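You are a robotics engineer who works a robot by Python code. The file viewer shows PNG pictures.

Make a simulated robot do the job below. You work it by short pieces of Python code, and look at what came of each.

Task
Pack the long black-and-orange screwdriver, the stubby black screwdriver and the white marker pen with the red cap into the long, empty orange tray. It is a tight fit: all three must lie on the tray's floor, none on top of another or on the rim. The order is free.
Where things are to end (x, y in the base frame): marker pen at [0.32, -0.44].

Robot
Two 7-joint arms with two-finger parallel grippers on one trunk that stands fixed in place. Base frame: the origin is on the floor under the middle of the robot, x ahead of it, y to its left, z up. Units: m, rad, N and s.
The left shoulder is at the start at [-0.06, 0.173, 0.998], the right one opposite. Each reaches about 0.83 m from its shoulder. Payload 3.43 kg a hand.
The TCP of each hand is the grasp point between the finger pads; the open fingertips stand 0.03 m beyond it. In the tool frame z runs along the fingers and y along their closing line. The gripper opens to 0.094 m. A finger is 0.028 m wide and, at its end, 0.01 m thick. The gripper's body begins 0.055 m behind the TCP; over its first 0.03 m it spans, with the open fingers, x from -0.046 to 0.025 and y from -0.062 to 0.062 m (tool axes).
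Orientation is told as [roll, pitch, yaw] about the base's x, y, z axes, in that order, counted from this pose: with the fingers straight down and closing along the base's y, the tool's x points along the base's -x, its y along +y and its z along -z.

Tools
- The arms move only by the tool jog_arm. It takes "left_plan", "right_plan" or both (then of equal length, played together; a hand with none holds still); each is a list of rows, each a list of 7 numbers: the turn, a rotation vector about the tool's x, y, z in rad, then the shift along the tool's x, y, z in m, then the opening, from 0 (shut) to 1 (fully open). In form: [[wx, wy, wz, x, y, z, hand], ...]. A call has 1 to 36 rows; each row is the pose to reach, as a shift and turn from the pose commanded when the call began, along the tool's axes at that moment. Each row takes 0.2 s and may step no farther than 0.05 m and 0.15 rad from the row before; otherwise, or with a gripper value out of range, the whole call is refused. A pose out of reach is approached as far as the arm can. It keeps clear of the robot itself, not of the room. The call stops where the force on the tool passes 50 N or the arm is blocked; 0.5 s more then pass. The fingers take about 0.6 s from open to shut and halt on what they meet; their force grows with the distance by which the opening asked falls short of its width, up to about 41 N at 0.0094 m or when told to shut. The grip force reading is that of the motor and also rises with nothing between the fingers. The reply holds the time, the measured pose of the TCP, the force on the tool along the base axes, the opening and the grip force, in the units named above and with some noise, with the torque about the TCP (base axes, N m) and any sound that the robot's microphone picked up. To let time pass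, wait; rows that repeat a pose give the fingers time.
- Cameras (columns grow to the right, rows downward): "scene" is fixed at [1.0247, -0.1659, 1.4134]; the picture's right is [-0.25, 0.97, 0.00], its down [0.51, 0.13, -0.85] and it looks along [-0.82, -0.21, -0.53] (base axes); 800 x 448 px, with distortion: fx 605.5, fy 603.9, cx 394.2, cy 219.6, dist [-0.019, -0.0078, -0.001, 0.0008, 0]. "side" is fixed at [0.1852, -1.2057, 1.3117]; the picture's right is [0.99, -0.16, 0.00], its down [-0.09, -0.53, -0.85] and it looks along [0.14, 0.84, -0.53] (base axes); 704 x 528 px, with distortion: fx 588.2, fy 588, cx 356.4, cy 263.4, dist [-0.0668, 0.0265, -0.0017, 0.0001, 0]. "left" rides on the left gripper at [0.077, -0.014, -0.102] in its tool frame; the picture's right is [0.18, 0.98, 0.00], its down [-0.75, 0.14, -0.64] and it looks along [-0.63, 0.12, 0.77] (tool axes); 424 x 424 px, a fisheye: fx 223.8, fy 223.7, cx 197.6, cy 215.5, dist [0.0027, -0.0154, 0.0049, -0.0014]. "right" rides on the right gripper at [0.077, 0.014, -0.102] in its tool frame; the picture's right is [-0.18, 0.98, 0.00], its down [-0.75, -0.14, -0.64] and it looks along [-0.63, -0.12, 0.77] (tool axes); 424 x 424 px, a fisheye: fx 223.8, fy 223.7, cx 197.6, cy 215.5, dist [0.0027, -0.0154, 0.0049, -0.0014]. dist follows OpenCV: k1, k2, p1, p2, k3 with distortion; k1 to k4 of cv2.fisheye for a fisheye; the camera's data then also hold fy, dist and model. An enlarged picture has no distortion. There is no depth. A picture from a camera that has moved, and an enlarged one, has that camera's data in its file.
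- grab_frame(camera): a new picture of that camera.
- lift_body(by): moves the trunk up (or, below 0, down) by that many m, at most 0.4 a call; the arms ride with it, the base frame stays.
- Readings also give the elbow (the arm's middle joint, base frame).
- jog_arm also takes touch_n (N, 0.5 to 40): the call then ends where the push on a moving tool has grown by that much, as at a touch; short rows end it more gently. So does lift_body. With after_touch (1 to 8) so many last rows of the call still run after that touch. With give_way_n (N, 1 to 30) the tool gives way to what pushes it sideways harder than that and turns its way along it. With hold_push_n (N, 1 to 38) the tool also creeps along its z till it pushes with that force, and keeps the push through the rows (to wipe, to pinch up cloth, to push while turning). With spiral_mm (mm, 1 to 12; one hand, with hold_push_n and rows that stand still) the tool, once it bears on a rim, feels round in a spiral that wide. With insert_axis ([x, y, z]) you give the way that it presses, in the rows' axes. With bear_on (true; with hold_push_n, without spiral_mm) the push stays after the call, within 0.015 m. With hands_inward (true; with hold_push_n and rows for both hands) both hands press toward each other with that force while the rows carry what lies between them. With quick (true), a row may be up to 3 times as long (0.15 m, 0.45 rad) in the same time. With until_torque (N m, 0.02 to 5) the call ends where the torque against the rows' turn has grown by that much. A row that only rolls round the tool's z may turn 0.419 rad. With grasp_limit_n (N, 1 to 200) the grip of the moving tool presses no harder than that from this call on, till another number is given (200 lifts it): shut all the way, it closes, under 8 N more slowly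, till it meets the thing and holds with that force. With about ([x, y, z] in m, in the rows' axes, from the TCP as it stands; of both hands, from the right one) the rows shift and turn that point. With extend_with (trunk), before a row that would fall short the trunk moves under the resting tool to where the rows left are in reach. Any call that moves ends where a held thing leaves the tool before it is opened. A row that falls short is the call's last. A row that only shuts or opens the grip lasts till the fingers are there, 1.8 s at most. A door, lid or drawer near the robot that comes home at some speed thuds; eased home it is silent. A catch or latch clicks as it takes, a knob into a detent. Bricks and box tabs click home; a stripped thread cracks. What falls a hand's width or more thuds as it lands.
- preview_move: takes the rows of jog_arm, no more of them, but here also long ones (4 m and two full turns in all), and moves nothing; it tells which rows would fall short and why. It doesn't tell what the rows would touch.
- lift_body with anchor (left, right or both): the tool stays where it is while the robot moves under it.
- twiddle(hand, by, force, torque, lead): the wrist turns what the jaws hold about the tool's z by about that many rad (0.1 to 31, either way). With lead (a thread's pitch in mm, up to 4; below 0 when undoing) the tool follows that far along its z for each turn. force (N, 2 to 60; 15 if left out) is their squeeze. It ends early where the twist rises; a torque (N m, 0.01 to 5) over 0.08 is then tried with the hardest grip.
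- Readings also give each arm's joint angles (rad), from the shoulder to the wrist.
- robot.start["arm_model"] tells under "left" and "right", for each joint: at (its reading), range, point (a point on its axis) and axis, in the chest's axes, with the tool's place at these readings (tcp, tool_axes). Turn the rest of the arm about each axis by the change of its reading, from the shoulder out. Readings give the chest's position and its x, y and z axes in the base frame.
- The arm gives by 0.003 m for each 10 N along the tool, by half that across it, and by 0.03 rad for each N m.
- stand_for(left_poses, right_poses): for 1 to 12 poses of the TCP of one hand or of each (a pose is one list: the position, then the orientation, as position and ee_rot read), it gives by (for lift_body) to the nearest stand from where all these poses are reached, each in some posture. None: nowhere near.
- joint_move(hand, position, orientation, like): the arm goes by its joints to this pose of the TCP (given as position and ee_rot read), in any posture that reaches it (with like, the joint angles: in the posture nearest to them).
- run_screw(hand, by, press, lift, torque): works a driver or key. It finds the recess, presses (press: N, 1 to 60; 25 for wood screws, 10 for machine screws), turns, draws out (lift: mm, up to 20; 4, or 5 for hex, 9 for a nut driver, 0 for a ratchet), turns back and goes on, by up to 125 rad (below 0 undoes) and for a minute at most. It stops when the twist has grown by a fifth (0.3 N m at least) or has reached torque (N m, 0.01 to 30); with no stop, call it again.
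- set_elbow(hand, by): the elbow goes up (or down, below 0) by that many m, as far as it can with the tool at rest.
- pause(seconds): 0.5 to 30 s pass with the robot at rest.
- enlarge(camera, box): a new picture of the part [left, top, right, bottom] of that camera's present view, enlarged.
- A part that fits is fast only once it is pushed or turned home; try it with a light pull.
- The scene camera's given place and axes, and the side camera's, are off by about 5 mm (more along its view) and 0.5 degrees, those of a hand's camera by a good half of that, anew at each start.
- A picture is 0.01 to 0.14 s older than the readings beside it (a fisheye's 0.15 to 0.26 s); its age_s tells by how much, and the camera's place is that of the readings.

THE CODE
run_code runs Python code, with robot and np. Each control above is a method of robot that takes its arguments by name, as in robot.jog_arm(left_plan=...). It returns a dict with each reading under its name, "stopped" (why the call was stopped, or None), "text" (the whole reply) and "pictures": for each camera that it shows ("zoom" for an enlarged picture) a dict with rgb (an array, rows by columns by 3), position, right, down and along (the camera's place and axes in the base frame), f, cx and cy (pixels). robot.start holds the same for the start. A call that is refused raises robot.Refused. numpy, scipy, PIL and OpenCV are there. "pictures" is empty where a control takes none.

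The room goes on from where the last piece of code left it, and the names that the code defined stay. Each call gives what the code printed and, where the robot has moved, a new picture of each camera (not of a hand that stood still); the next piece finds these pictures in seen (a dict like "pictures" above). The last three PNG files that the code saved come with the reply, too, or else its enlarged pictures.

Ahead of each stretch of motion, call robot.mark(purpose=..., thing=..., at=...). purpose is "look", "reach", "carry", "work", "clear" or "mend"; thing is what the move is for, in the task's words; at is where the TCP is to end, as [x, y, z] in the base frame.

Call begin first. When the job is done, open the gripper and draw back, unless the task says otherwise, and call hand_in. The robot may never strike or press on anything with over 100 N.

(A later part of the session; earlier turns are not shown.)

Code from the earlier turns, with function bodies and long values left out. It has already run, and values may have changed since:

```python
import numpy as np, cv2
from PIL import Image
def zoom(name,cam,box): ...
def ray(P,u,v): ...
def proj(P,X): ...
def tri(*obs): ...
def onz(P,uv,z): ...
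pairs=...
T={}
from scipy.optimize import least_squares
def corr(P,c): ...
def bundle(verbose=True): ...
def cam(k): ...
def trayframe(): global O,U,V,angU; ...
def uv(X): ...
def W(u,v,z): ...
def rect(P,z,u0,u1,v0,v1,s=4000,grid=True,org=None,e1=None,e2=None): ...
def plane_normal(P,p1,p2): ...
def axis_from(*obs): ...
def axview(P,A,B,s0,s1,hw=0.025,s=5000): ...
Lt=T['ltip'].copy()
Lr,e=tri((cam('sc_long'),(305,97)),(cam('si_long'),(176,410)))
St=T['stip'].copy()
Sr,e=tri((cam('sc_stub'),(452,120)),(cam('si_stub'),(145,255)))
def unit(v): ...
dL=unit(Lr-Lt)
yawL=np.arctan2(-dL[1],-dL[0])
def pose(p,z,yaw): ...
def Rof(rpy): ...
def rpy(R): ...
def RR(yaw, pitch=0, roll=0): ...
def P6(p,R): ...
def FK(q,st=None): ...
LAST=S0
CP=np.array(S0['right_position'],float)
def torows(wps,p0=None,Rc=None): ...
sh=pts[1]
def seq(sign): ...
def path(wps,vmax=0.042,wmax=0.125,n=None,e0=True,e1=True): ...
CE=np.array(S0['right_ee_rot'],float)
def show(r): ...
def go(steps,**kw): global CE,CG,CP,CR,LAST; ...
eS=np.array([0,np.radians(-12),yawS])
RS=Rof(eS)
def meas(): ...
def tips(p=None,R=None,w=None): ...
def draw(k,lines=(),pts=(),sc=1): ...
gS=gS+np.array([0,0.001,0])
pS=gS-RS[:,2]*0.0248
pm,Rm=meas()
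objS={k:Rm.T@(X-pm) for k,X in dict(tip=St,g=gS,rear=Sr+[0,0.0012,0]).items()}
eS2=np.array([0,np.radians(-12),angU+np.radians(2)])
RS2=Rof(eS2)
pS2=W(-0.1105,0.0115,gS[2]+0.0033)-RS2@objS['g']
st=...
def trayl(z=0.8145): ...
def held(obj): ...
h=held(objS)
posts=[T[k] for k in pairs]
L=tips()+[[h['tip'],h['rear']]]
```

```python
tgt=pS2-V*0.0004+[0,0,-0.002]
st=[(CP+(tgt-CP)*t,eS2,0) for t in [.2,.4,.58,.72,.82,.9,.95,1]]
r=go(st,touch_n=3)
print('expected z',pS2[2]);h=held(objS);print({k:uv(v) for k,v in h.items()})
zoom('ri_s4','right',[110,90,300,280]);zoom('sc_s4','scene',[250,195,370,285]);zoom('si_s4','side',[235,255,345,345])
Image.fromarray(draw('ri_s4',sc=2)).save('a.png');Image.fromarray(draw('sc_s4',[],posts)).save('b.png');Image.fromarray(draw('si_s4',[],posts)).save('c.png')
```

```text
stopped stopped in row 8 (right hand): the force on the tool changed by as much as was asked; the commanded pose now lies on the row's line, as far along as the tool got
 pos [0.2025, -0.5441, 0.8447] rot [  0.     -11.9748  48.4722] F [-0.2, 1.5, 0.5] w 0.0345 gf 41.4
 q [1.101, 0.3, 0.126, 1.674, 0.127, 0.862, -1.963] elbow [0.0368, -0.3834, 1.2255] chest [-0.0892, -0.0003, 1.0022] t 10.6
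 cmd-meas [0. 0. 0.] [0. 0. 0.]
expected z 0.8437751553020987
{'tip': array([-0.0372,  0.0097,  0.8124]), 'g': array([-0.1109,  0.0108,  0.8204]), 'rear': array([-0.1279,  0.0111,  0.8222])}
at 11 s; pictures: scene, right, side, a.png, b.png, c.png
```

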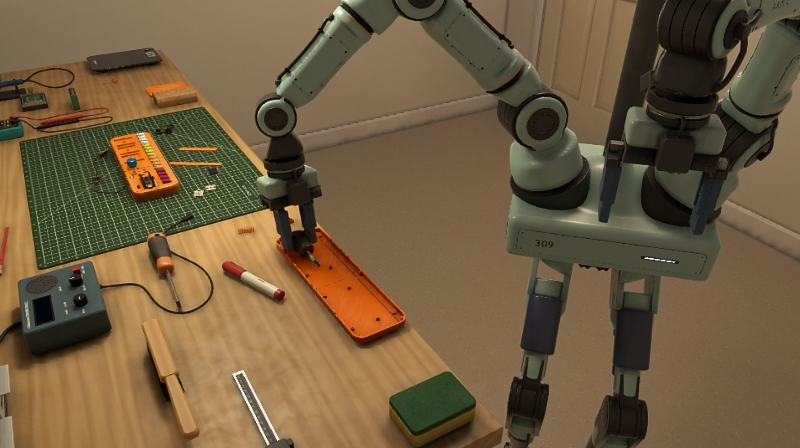

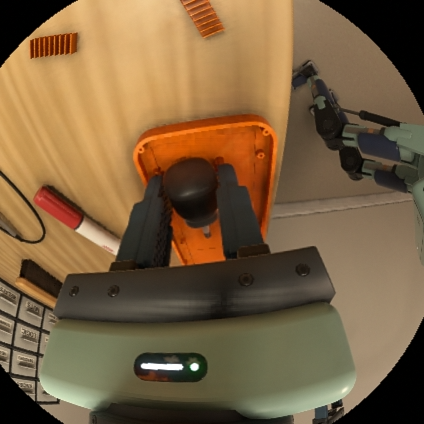

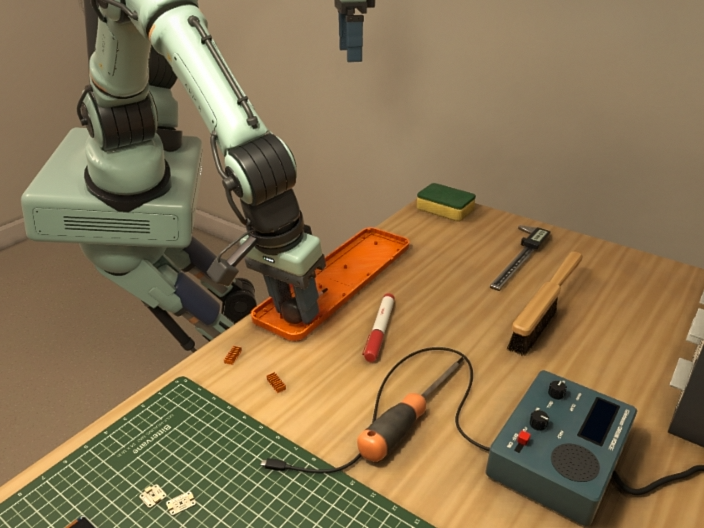

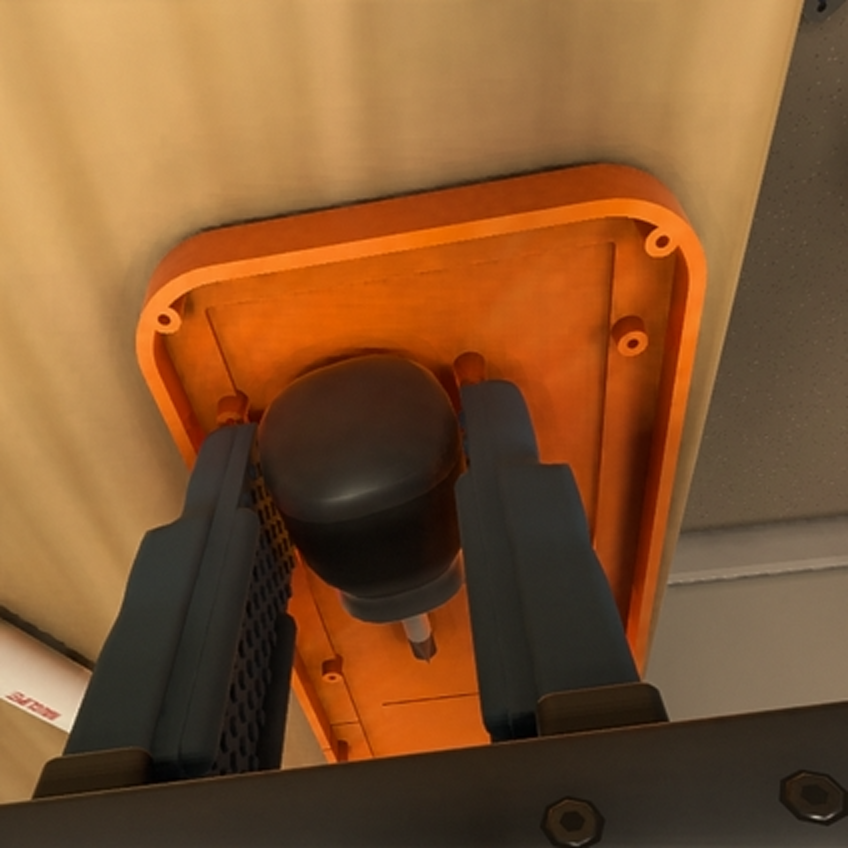

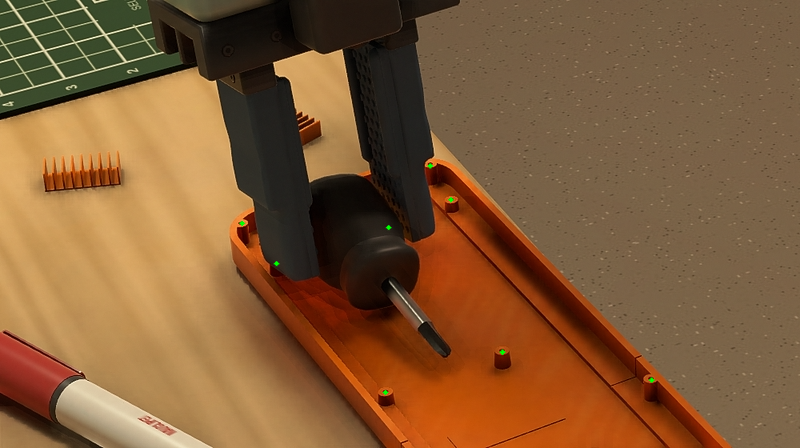

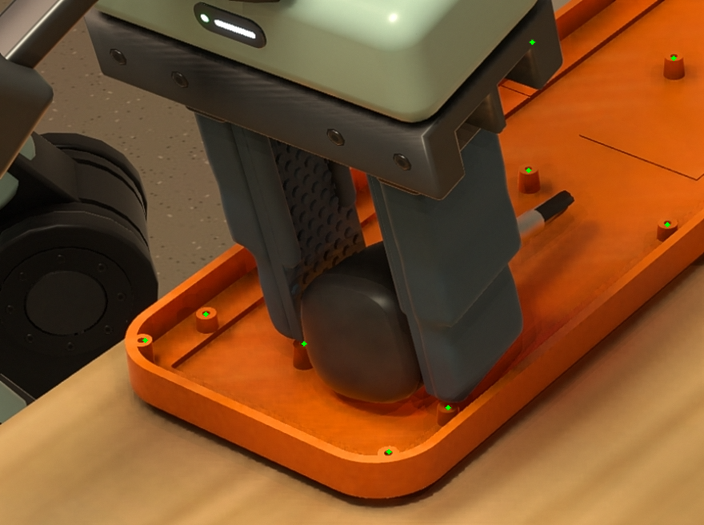

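```python
aL=unit(np.r_[dL[:2],0]);nL=np.array([aL[1],-aL[0],0]) # toward the robot side?
print(aL,nL)
def sl(X): return np.array([(X-Lt)@aL,(X-Lt)@nL,X[2]])
for k,ps in [('sc_long',[(366,150),(400,167),(450,191),(500,228),(337,74),(370,46)]),('si_long',[(187,310),(195,260),(203,215),(132,441),(100,470),(50,497)])]:
    print(k,[sl(onz(cam(k),p,0.802)) for p in ps])
ims=[rect(cam(k),0.802,0.08,0.24,-.06,.06,s=4000,org=Lt*[1,1,0],e1=aL,e2=nL) for k in ['sc_long','si_long']]
Image.fromarray(np.hstack(ims)).save('a.png')
```

```text
[-0.7376 -0.6752  0.    ] [-0.6752  0.7376  0.    ]
sc_long [array([0.1699, 0.0188, 0.802 ]), array([0.1498, 0.0293, 0.802 ]), array([0.1217, 0.0446, 0.802 ]), array([0.0852, 0.0572, 0.802 ]), array([0.2386, 0.019 , 0.802 ]), array([0.2562, 0.0372, 0.802 ])]
si_long [array([0.1553, 0.026 , 0.802 ]), array([0.1385, 0.0356, 0.802 ]), array([0.1225, 0.0444, 0.802 ]), array([0.2013, 0.0101, 0.802 ]), array([0.214, 0.011, 0.802]), array([0.2288, 0.0159, 0.802 ])]
at 11 s; pictures: a.png
```

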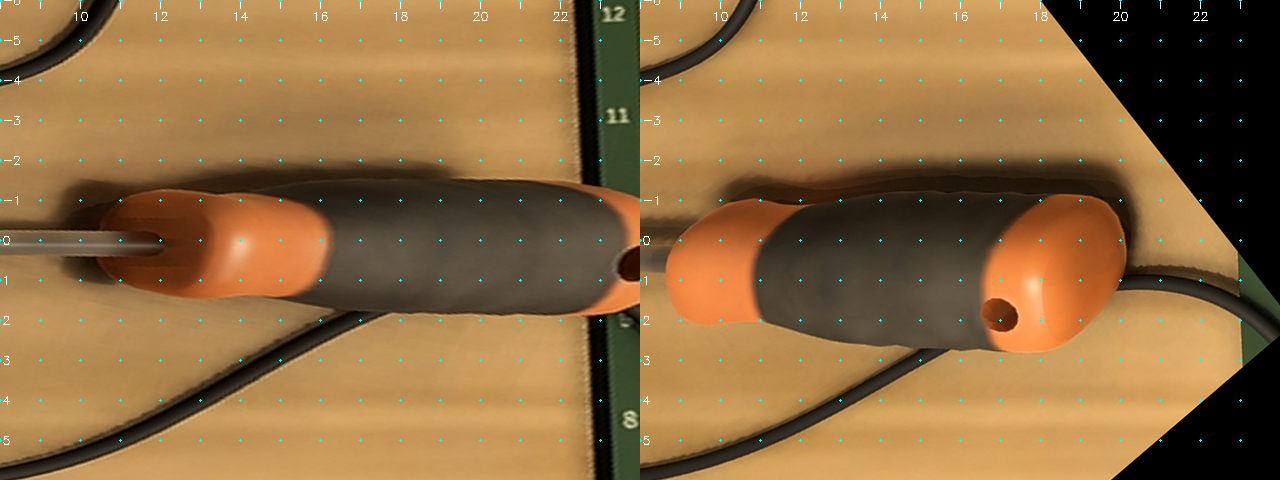

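```python
p0=CP.copy();e0=CE.copy()
up=p0+np.array([0,0,0.042])
robot.mark(purpose='clear',thing='stubby black screwdriver',at=[float(a) for a in up])
st=[(p0,e0,0.425),(p0+[0,0,.002],e0,0.425),(p0+[0,0,.01],e0,0.425),(p0+[0,0,.025],e0,0.44),(up,e0,0.5)]
r=go(st)
gL=Lt+dL*0.1805
eL=np.array([np.radians(-20),np.radians(2),yawL]);RL=Rof(eL)
pL=gL-RL[:,2]*0.0252
pre=pL-RL[:,2]*0.045
print([sl(x) for t in tips(pL,RL,0.041) for x in t[:4]])
robot.mark(purpose='reach',thing='long black-and-orange screwdriver',at=[float(a) for a in pL])
st=path([((CP+pre)/2+[0,0,0.022],(CE+eL)/2,0.52),(pre,eL,0.52)],vmax=0.04)
print(len(st),robot.preview_move(right_plan=torows([(p,Rof(e),g) for p,e,g in st]+[(pL,RL,.4)]))['text'])
r=go(st)
zoom('ri_l1','right',[110,70,290,270]);zoom('sc_l1','scene',[110,190,240,320]);zoom('si_l1','side',[320,340,480,480])
L=tips()+[[Lt,Lr]]
Image.fromarray(draw('ri_l1',L,[Lt,gL],2)).save('a.png');Image.fromarray(draw('sc_l1',L,[Lt,gL])).save('b.png');Image.fromarray(draw('si_l1',L,[Lt,gL])).save('c.png')
```

```text
stopped None
 pos [0.2031, -0.5442, 0.8857] rot [ -0.1146 -11.8602  48.4722] F [0.4, 0.3, -0.2] w 0.047 gf 0.1
 q [1.098, 0.223, 0.124, 1.648, 0.126, 0.962, -1.944] elbow [0.0303, -0.3655, 1.2403] chest [-0.0892, -0.0003, 1.0022] t 12.8
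 cmd-meas [-0.0006  0.0001  0.001 ] [0.1601 0.008  0.0237]
[array([0.1665, 0.0176, 0.8056]), array([0.1945, 0.0176, 0.8066]), array([0.1946, 0.0265, 0.8034]), array([0.1666, 0.0265, 0.8024]), array([ 0.166 , -0.0209,  0.8196]), array([ 0.194 , -0.0209,  0.8206]), array([ 0.1939, -0.0298,  0.8239]), array([ 0.1659, -0.0298,  0.8229])]
9 every row is in reach
stopped None
 pos [0.2618, -0.7622, 0.8838] rot [-19.8816   1.8908  42.6854] F [0.3, 0.4, 0.4] w 0.0491 gf 0.1
 q [1.061, 0.728, 0.028, 0.702, -0.003, 0.993, -1.841] elbow [0.0781, -0.4447, 1.1101] chest [-0.0892, -0.0003, 1.0022] t 15.0
 cmd-meas [-0.0016 -0.0003 -0.0002] [-0.161   0.0004 -0.2101]
at 15 s; pictures: scene, right, side, a.png, b.png, c.png
```

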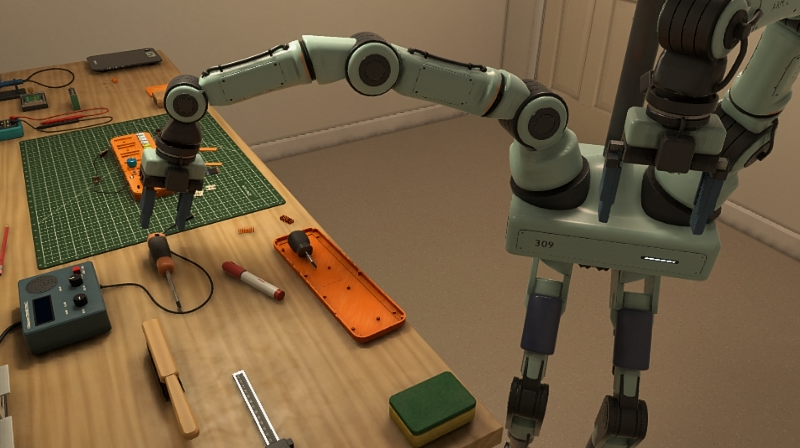

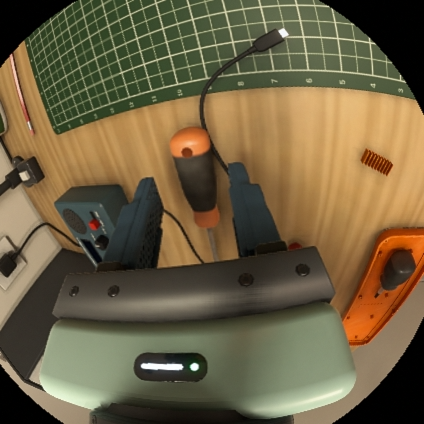

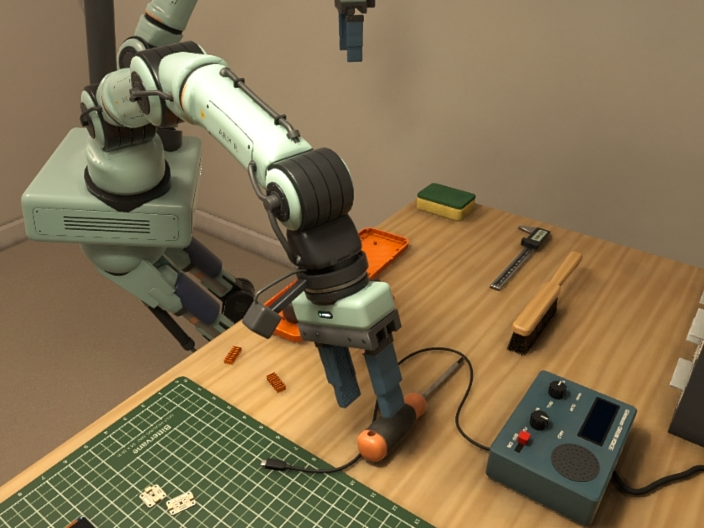

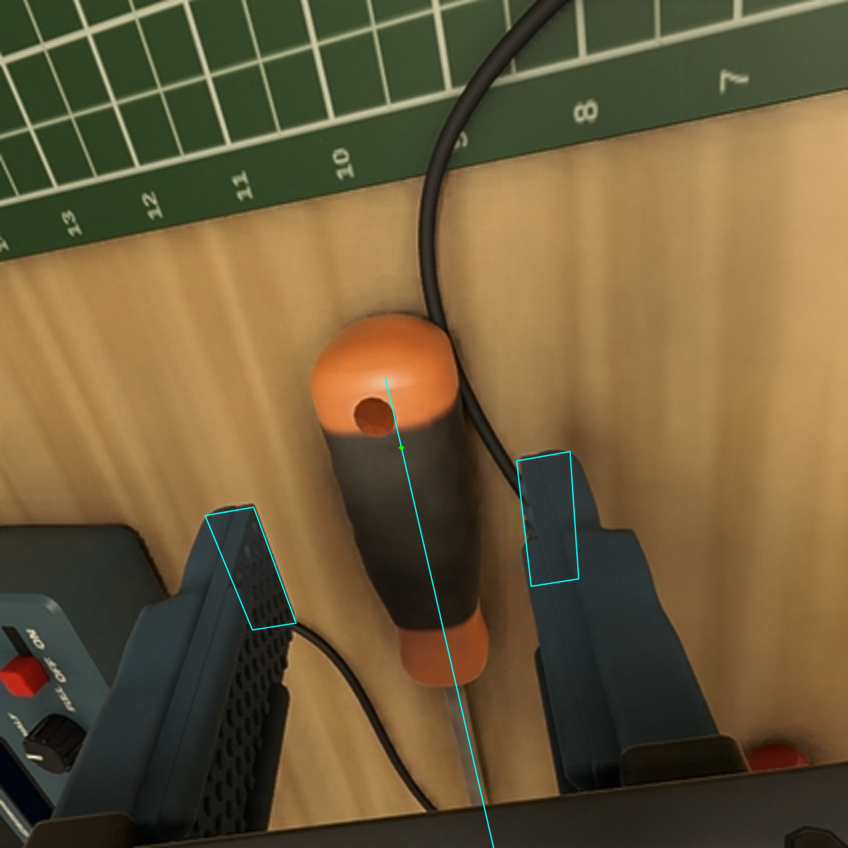

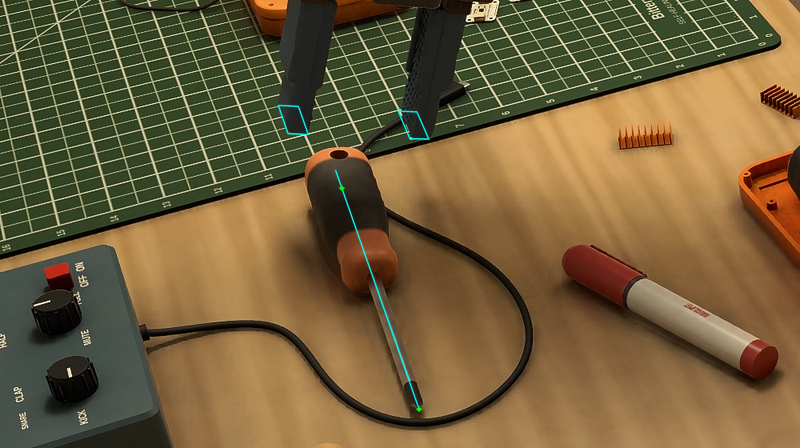

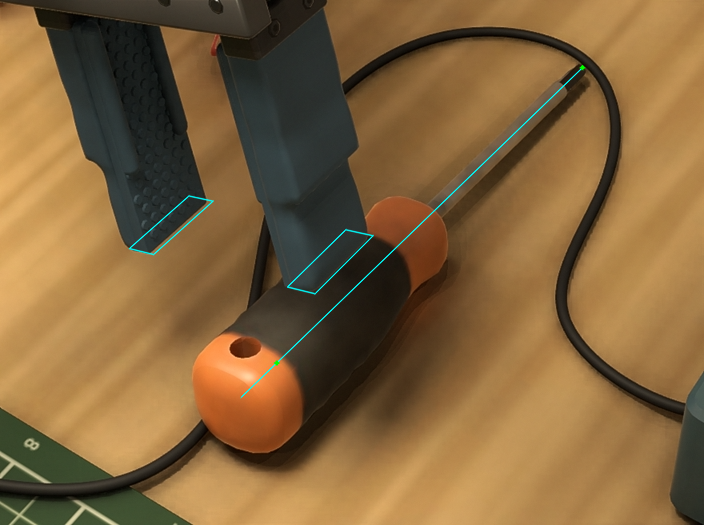

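```python
zoom('sc_tray2','scene',[260,210,420,350]);zoom('ri_tray2','right',[335,215,424,355]);zoom('si_tray2','side',[240,215,420,350])
Image.fromarray(draw('sc_tray2',trayl(),posts,2)).save('a.png');Image.fromarray(draw('ri_tray2',trayl(),posts,2)).save('b.png');Image.fromarray(draw('si_tray2',trayl(),posts,1)).save('c.png')
```

```text
at 15 s; pictures: a.png, b.png, c.png
```

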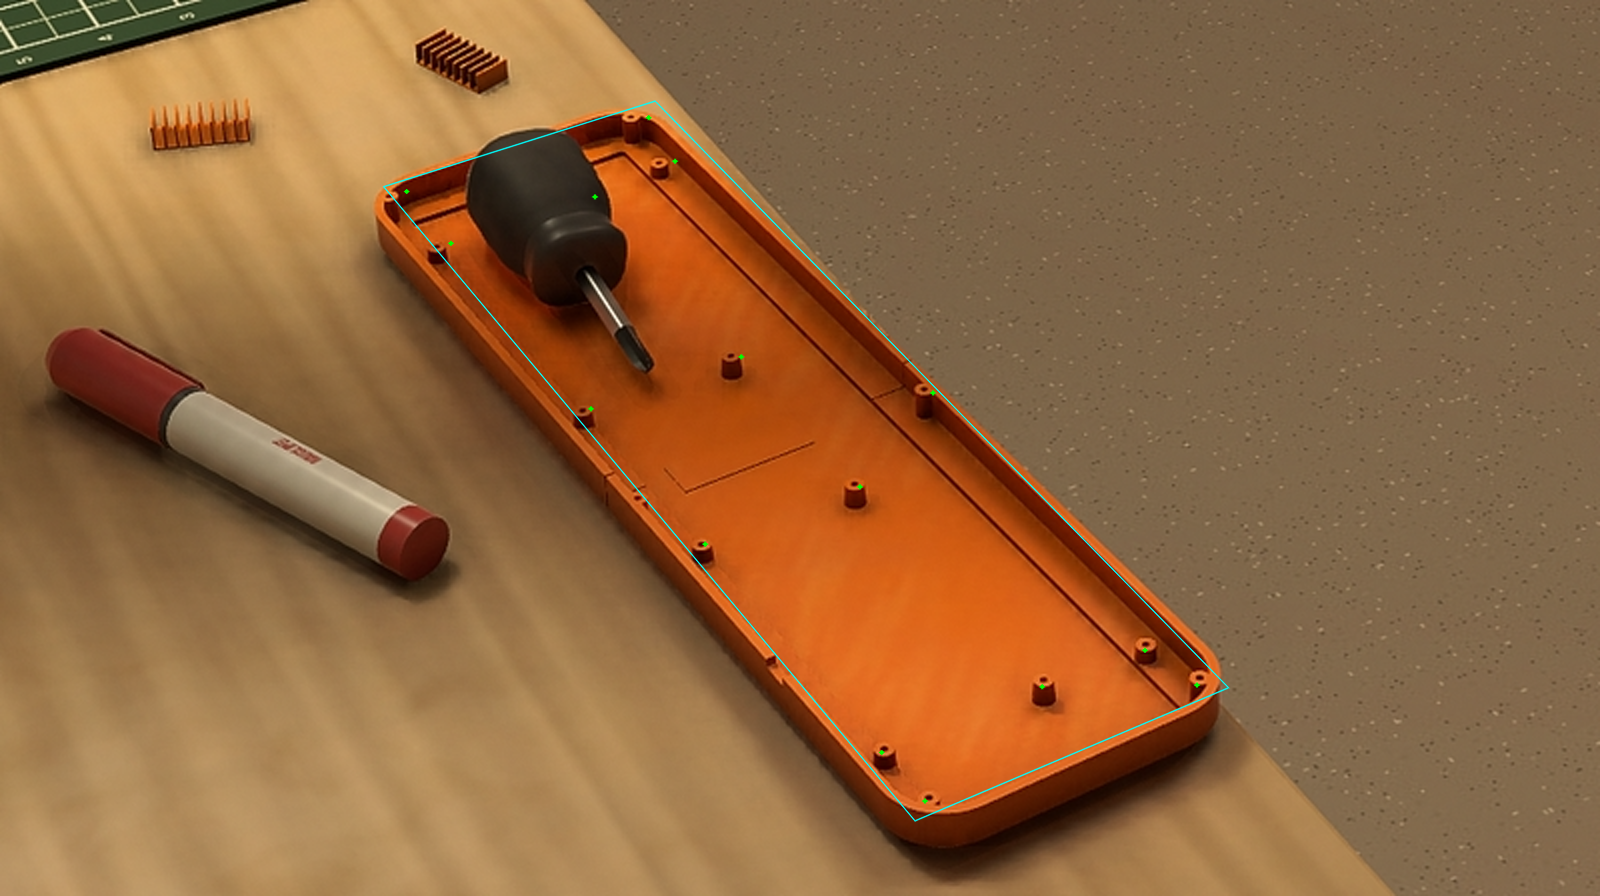

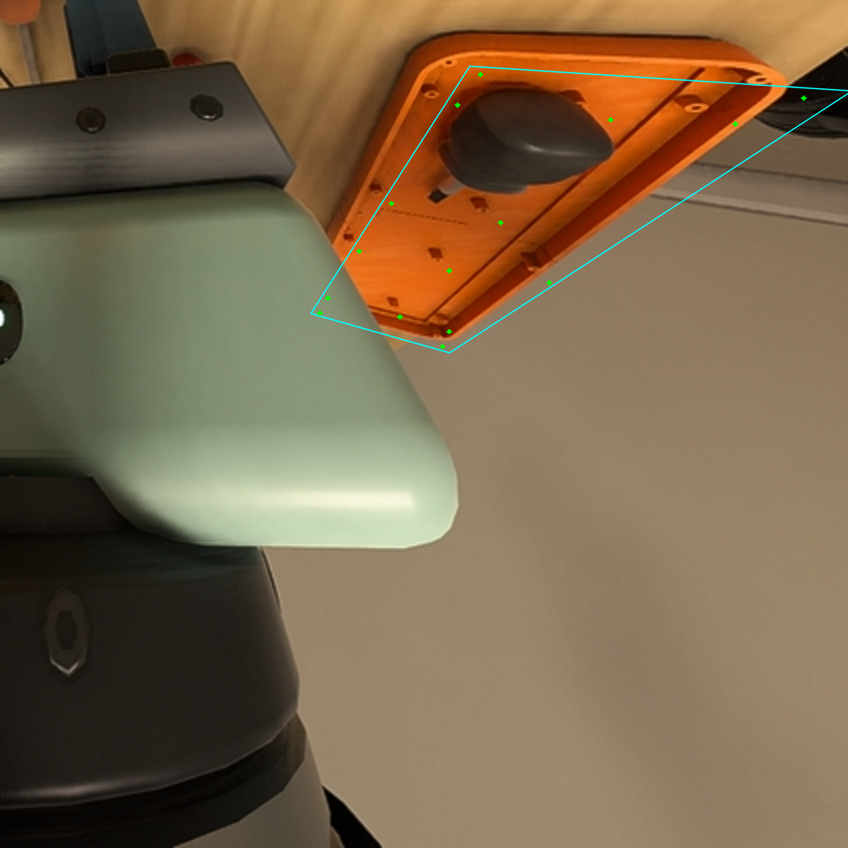

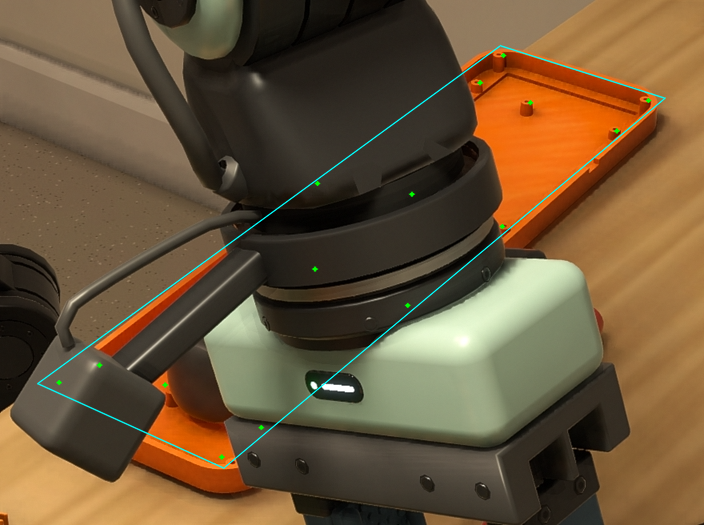

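```python
TL={k:uv(T[k]) for k in pairs}
def refit(obs):
    global O,U,V,angU,posts
    def f(x):
        u=np.array([np.cos(x[2]),np.sin(x[2]),0]);v=np.array([u[1],-u[0],0]);o=np.r_[x[:2],0]
        return np.concatenate([proj(cam(k),o+TL[n][0]*u+TL[n][1]*v+[0,0,TL[n][2]])[0]-p for k,n,p in obs])
    s=least_squares(f,[O[0],O[1],angU],x_scale=1e-3);x=s.x
    print('moved',x[:2]-O[:2],np.degrees(x[2]-angU),'rms',np.sqrt(np.mean(s.fun**2)))
    O=np.r_[x[:2],0];angU=x[2];U=np.array([np.cos(angU),np.sin(angU),0]);V=np.array([U[1],-U[0],0])
    posts=[W(*TL[k]) for k in TL]
O0,ang0=O.copy(),angU
refit([('sc_tray2',n,(np.array(p)+.5)/2-.5) for n,p in dict(CR1=(630,117),R1=(658,162),O1=(436,247),A2=(731,357),O2=(584,411),CRm=(923,388),A3=(854,484),O3=(701,544),R4=(1146,644),A4=(1043,681),CR4=(1199,678),O4=(884,749),CO4=(929,798)).items()])
print('goal',uv([.32,-.44]),'stubby tip',uv(onz(cam('sc_tray2'),(325,185),0.8115)))
robot.mark(purpose='reach',thing='long black-and-orange screwdriver',at=[float(a) for a in pL])
a=CP.copy()
st=[(a+(pL-a)*t,eL,g) for t,g in [(.12,.52),(.36,.48),(.6,.44),(.8,.44),(.93,.44),(1,.44)]]
r=go(st+[(pL,eL,0.44),(pL,eL,0.0)])
zoom('ri_l2','right',[110,90,290,280]);zoom('sc_l2','scene',[110,200,240,320]);zoom('si_l2','side',[320,340,480,480])
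L=tips()+[[Lt,Lr]]
Image.fromarray(draw('ri_l2',L,[Lt,gL],2)).save('a.png');Image.fromarray(draw('sc_l2',L,[Lt,gL])).save('b.png');Image.fromarray(draw('si_l2',L,[Lt,gL])).save('c.png')
```

```text
moved [ 0.0003 -0.0019] 1.2489812848381328 rms 0.4700058280747493
goal [0.0405 0.0243 0.    ] stubby tip [-0.0362  0.0134  0.8115]
stopped None
 pos [0.2717, -0.7756, 0.8416] rot [-19.9389   1.8908  42.5135] F [0.3, -0.5, 0.6] w 0.0324 gf 40.7
 q [1.056, 0.894, 0.028, 0.506, -0.007, 1.021, -1.84] elbow [0.0885, -0.4595, 1.0618] chest [-0.0892, -0.0002, 1.0022] t 17.1
 cmd-meas [-0.0022  0.0007 -0.0003] [-0.1188  0.0393 -0.0401]
at 17 s; pictures: scene, right, side, a.png, b.png, c.png
```

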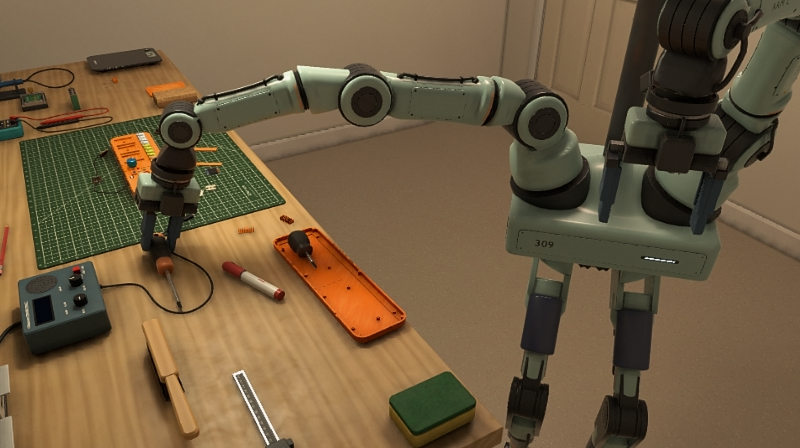

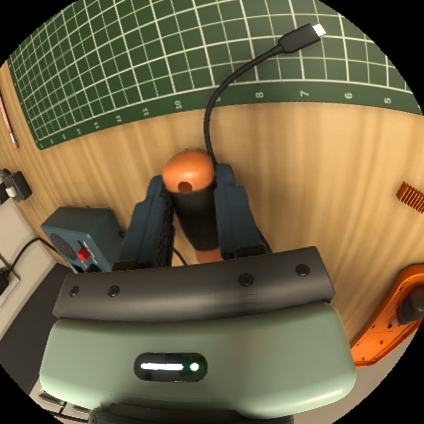

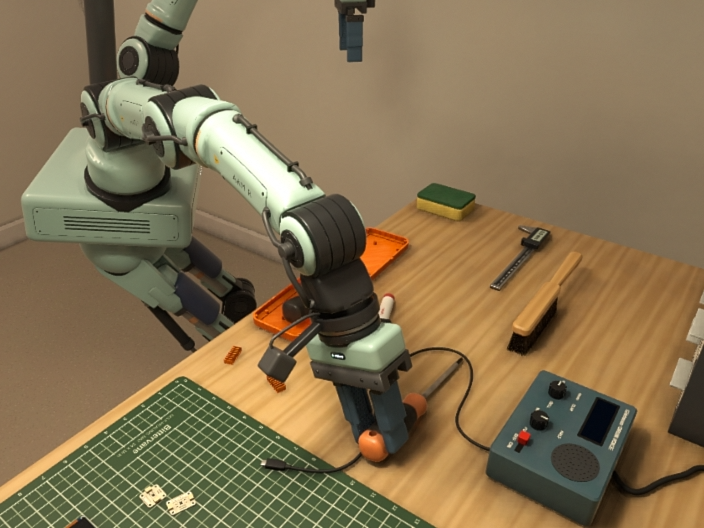

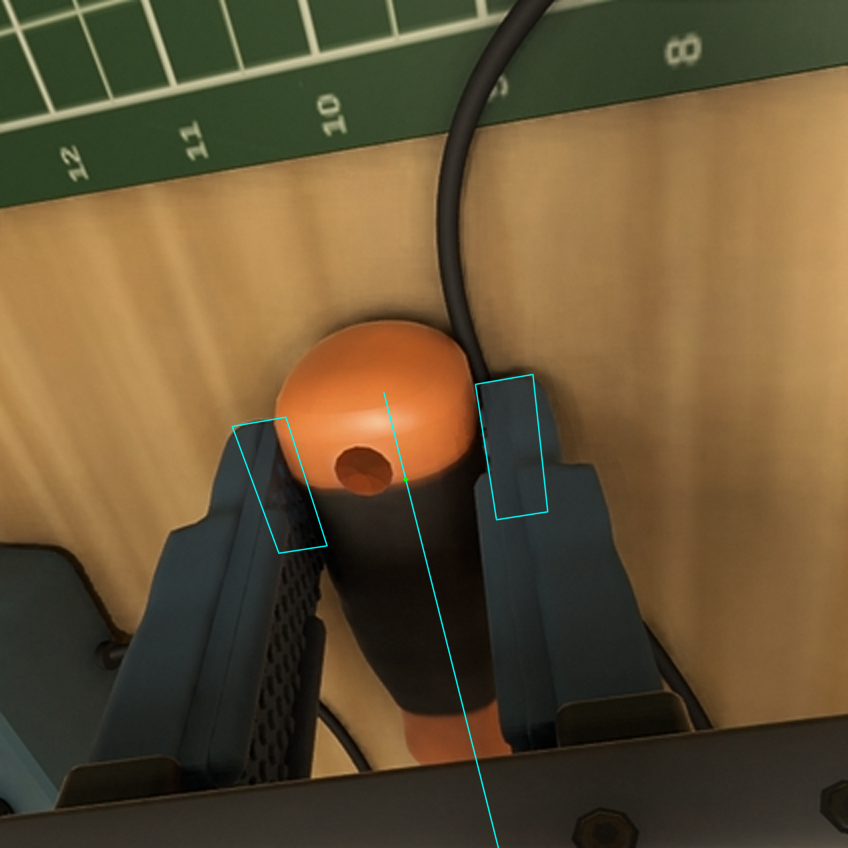

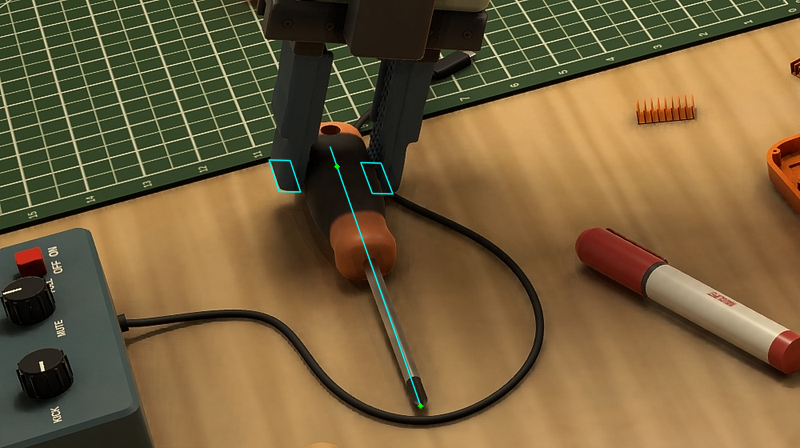

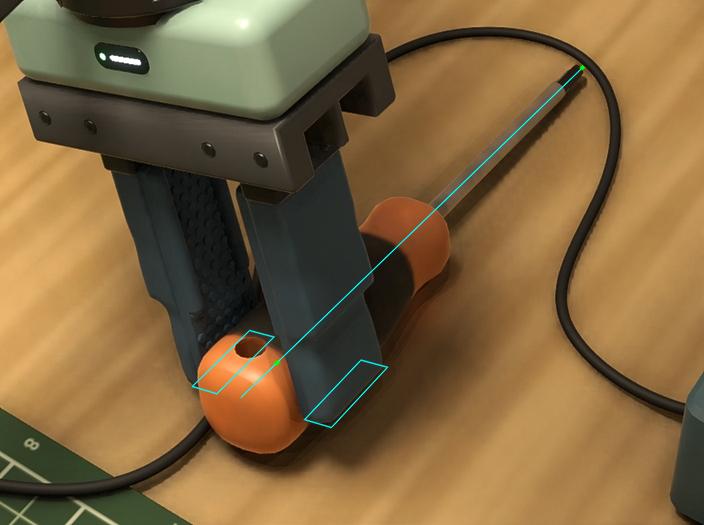

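```python
pm,Rm=meas();pm=(pm+CP)/2
Lr2=Lr-nL*0.0008;dL2=unit(Lr2-Lt)
objL={k:Rm.T@(Lt+dL2*s-pm) for k,s in dict(tip=0,neck=.115,belly=.15,g=.1805,rear=.203).items()}
def Ltarget():
    e=np.array([eL[0],eL[1],angU-np.radians(2.9)-np.pi])
    d=Rof(e)@(objL['tip']-objL['rear']);e[2]+=((angU-np.radians(2.9)-np.pi-np.arctan2(d[1],d[0]))+np.pi)%(2*np.pi)-np.pi
    return W(0.033,-0.025,(Lt+dL2*.115)[2]+0.0036)-Rof(e)@objL['neck'],e
pL2,eL2=Ltarget();RL2=Rof(eL2)
print(pL2,np.degrees(eL2),{k:uv(pL2+RL2@v) for k,v in objL.items()})
print([uv(x) for t in tips(pL2,RL2,0.041) for x in t[:4]])
def mix(t,tr,h): 
    p=pL+(pL2-pL)*t;p[2]+=h;return (p,eL+(eL2-eL)*tr,0)
wp=[(pL-RL[:,2]*0.035,eL,0),mix(.17,.04,.075),mix(.45,.28,.088),mix(.78,.62,.082),mix(.97,.92,.058),(pL2+[0,0,.02],eL2,0)]
st=path(wp,vmax=0.036,wmax=0.138)
print(len(st))
for p,e,g in st:
    R=Rof(e);print(p,'tip',p+R@objL['tip'],'wrist %.3f'%np.linalg.norm(p-R[:,2]*.205-sh))
print(robot.preview_move(right_plan=torows([(p,Rof(e),g) for p,e,g in st]))['text'])
print('box',tri((cam('sc_l1'),(83,373)),(cam('si_obj'),(605,297)))[0],tri((cam('sc_l1'),(55,305)),(cam('si_obj'),(562,369)))[0])
```

```text
[ 0.3294 -0.3732  0.8452] [ -20.        2.     -135.1404] {'tip': array([-0.0816, -0.0308,  0.8085]), 'neck': array([ 0.033 , -0.025 ,  0.8167]), 'belly': array([ 0.0679, -0.0232,  0.8192]), 'g': array([ 0.0982, -0.0217,  0.8214]), 'rear': array([ 0.1207, -0.0206,  0.823 ])}
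[array([ 0.0831, -0.0051,  0.8095]), array([ 0.1111, -0.0036,  0.8105]), array([0.1107, 0.0053, 0.8072]), array([0.0828, 0.0038, 0.8062]), array([ 0.0847, -0.0436,  0.8235]), array([ 0.1127, -0.0421,  0.8245]), array([ 0.113 , -0.051 ,  0.8277]), array([ 0.0851, -0.0526,  0.8268])]
28
[ 0.2664 -0.7733  0.8512] tip [ 0.4034 -0.6584  0.8145] wrist 0.615
[ 0.2622 -0.7655  0.8738] tip [ 0.3992 -0.6506  0.8371] wrist 0.608
[ 0.2685 -0.7422  0.8985] tip [ 0.4093 -0.6321  0.8618] wrist 0.594
[ 0.2781 -0.7132  0.915 ] tip [ 0.4262 -0.6132  0.8783] wrist 0.576
[ 0.2841 -0.6822  0.9219] tip [ 0.4434 -0.6011  0.8852] wrist 0.557
[ 0.2876 -0.66    0.9256] tip [ 0.4563 -0.6008  0.8889] wrist 0.545
[ 0.2901 -0.6416  0.9281] tip [ 0.4652 -0.6055  0.8914] wrist 0.537
[ 0.2923 -0.6248  0.9298] tip [ 0.4706 -0.6123  0.8931] wrist 0.532
[ 0.2945 -0.6081  0.9308] tip [ 0.4729 -0.6195  0.8941] wrist 0.529
[ 0.297  -0.5904  0.931 ] tip [ 0.4723 -0.6254  0.8943] wrist 0.526
[ 0.2998 -0.5719  0.9309] tip [ 0.4688 -0.63    0.8942] wrist 0.525
[ 0.3025 -0.5536  0.9306] tip [ 0.4623 -0.6337  0.8939] wrist 0.524
[ 0.3052 -0.5357  0.9301] tip [ 0.4529 -0.6363  0.8934] wrist 0.524
[ 0.3078 -0.5182  0.9295] tip [ 0.4408 -0.6377  0.8928] wrist 0.526
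[ 0.3103 -0.5015  0.9288] tip [ 0.4262 -0.6376  0.8921] wrist 0.527
[ 0.3126 -0.4857  0.9279] tip [ 0.4094 -0.636   0.8912] wrist 0.529
[ 0.3148 -0.4709  0.927 ] tip [ 0.3907 -0.6328  0.8903] wrist 0.530
[ 0.3168 -0.4574  0.926 ] tip [ 0.3704 -0.628   0.8893] wrist 0.532
[ 0.3188 -0.4446  0.9246] tip [ 0.3492 -0.6207  0.8879] wrist 0.533
[ 0.3206 -0.4322  0.9227] tip [ 0.3273 -0.6109  0.886 ] wrist 0.533
[ 0.3223 -0.4205  0.9201] tip [ 0.3052 -0.5985  0.8834] wrist 0.532
[ 0.324  -0.4096  0.9167] tip [ 0.2832 -0.5837  0.88  ] wrist 0.530
[ 0.3255 -0.3996  0.9124] tip [ 0.2619 -0.5666  0.8757] wrist 0.527
[ 0.3268 -0.3905  0.9071] tip [ 0.2416 -0.5476  0.8704] wrist 0.523
[ 0.328  -0.3826  0.8992] tip [ 0.2226 -0.527   0.8625] wrist 0.518
[ 0.3288 -0.3773  0.8827] tip [ 0.2086 -0.5096  0.846 ] wrist 0.512
[ 0.3292 -0.3743  0.8701] tip [ 0.2004 -0.4983  0.8334] wrist 0.508
[ 0.3294 -0.3732  0.8652] tip [ 0.1973 -0.4937  0.8285] wrist 0.506
every row is in reach
box [ 0.473  -0.7726  0.8536] [ 0.4352 -0.8137  0.855 ]
at 17 s; pictures: scene, side
```

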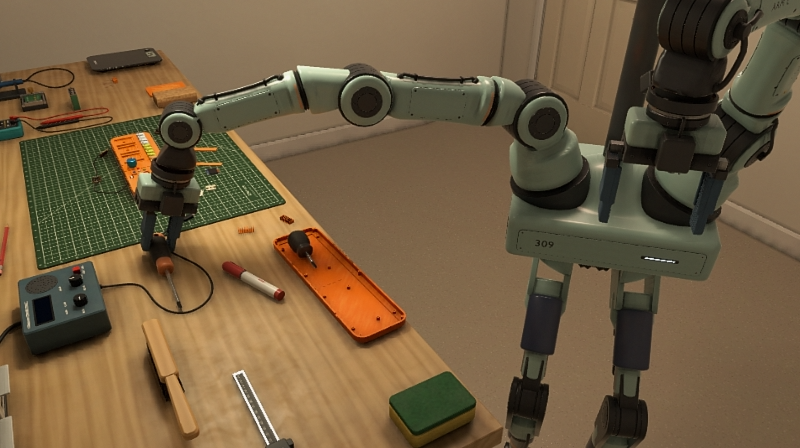

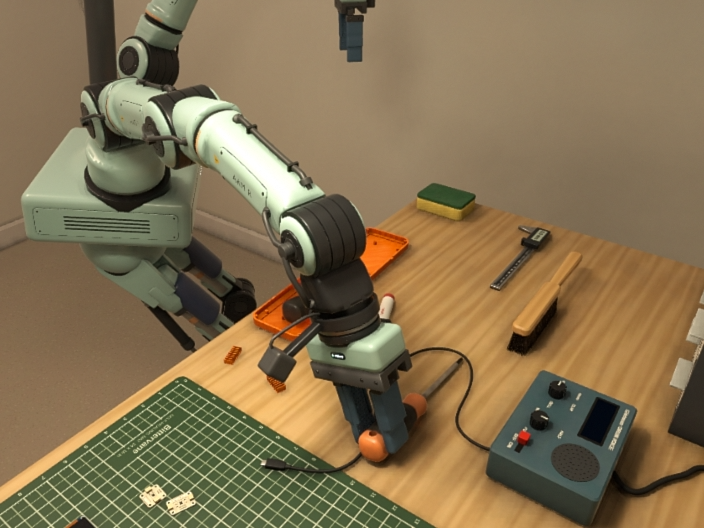

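```python
robot.mark(purpose='carry',thing='long black-and-orange screwdriver',at=[float(a) for a in pL2])
r=go(st)
h=held(objL)
zoom('ri_l3','right',[110,90,300,280]);zoom('sc_l3','scene',[260,210,420,350]);zoom('si_l3','side',[260,205,420,325])
L=tips()+[[h['tip'],h['rear']]]
Image.fromarray(draw('ri_l3',L+trayl(),posts,2)).save('a.png');Image.fromarray(draw('sc_l3',L,posts,2)).save('b.png');Image.fromarray(draw('si_l3',L,posts,2)).save('c.png')
```

```text
stopped None
 pos [0.3297, -0.3724, 0.8649] rot [ -19.6525    2.1199 -134.7597] F [0.1, 0.1, -1.4] w 0.0324 gf 41.1
 q [0.031, 0.51, -0.588, 1.48, 0.173, 1.25, 1.721] elbow [0.1586, -0.2894, 1.2092] chest [-0.0892, -0.0003, 1.0022] t 23.2
 cmd-meas [-0.0003 -0.0008  0.0003] [ 0.1605  0.3305 -0.3682]
at 23 s; pictures: scene, right, side, a.png, b.png, c.png
```

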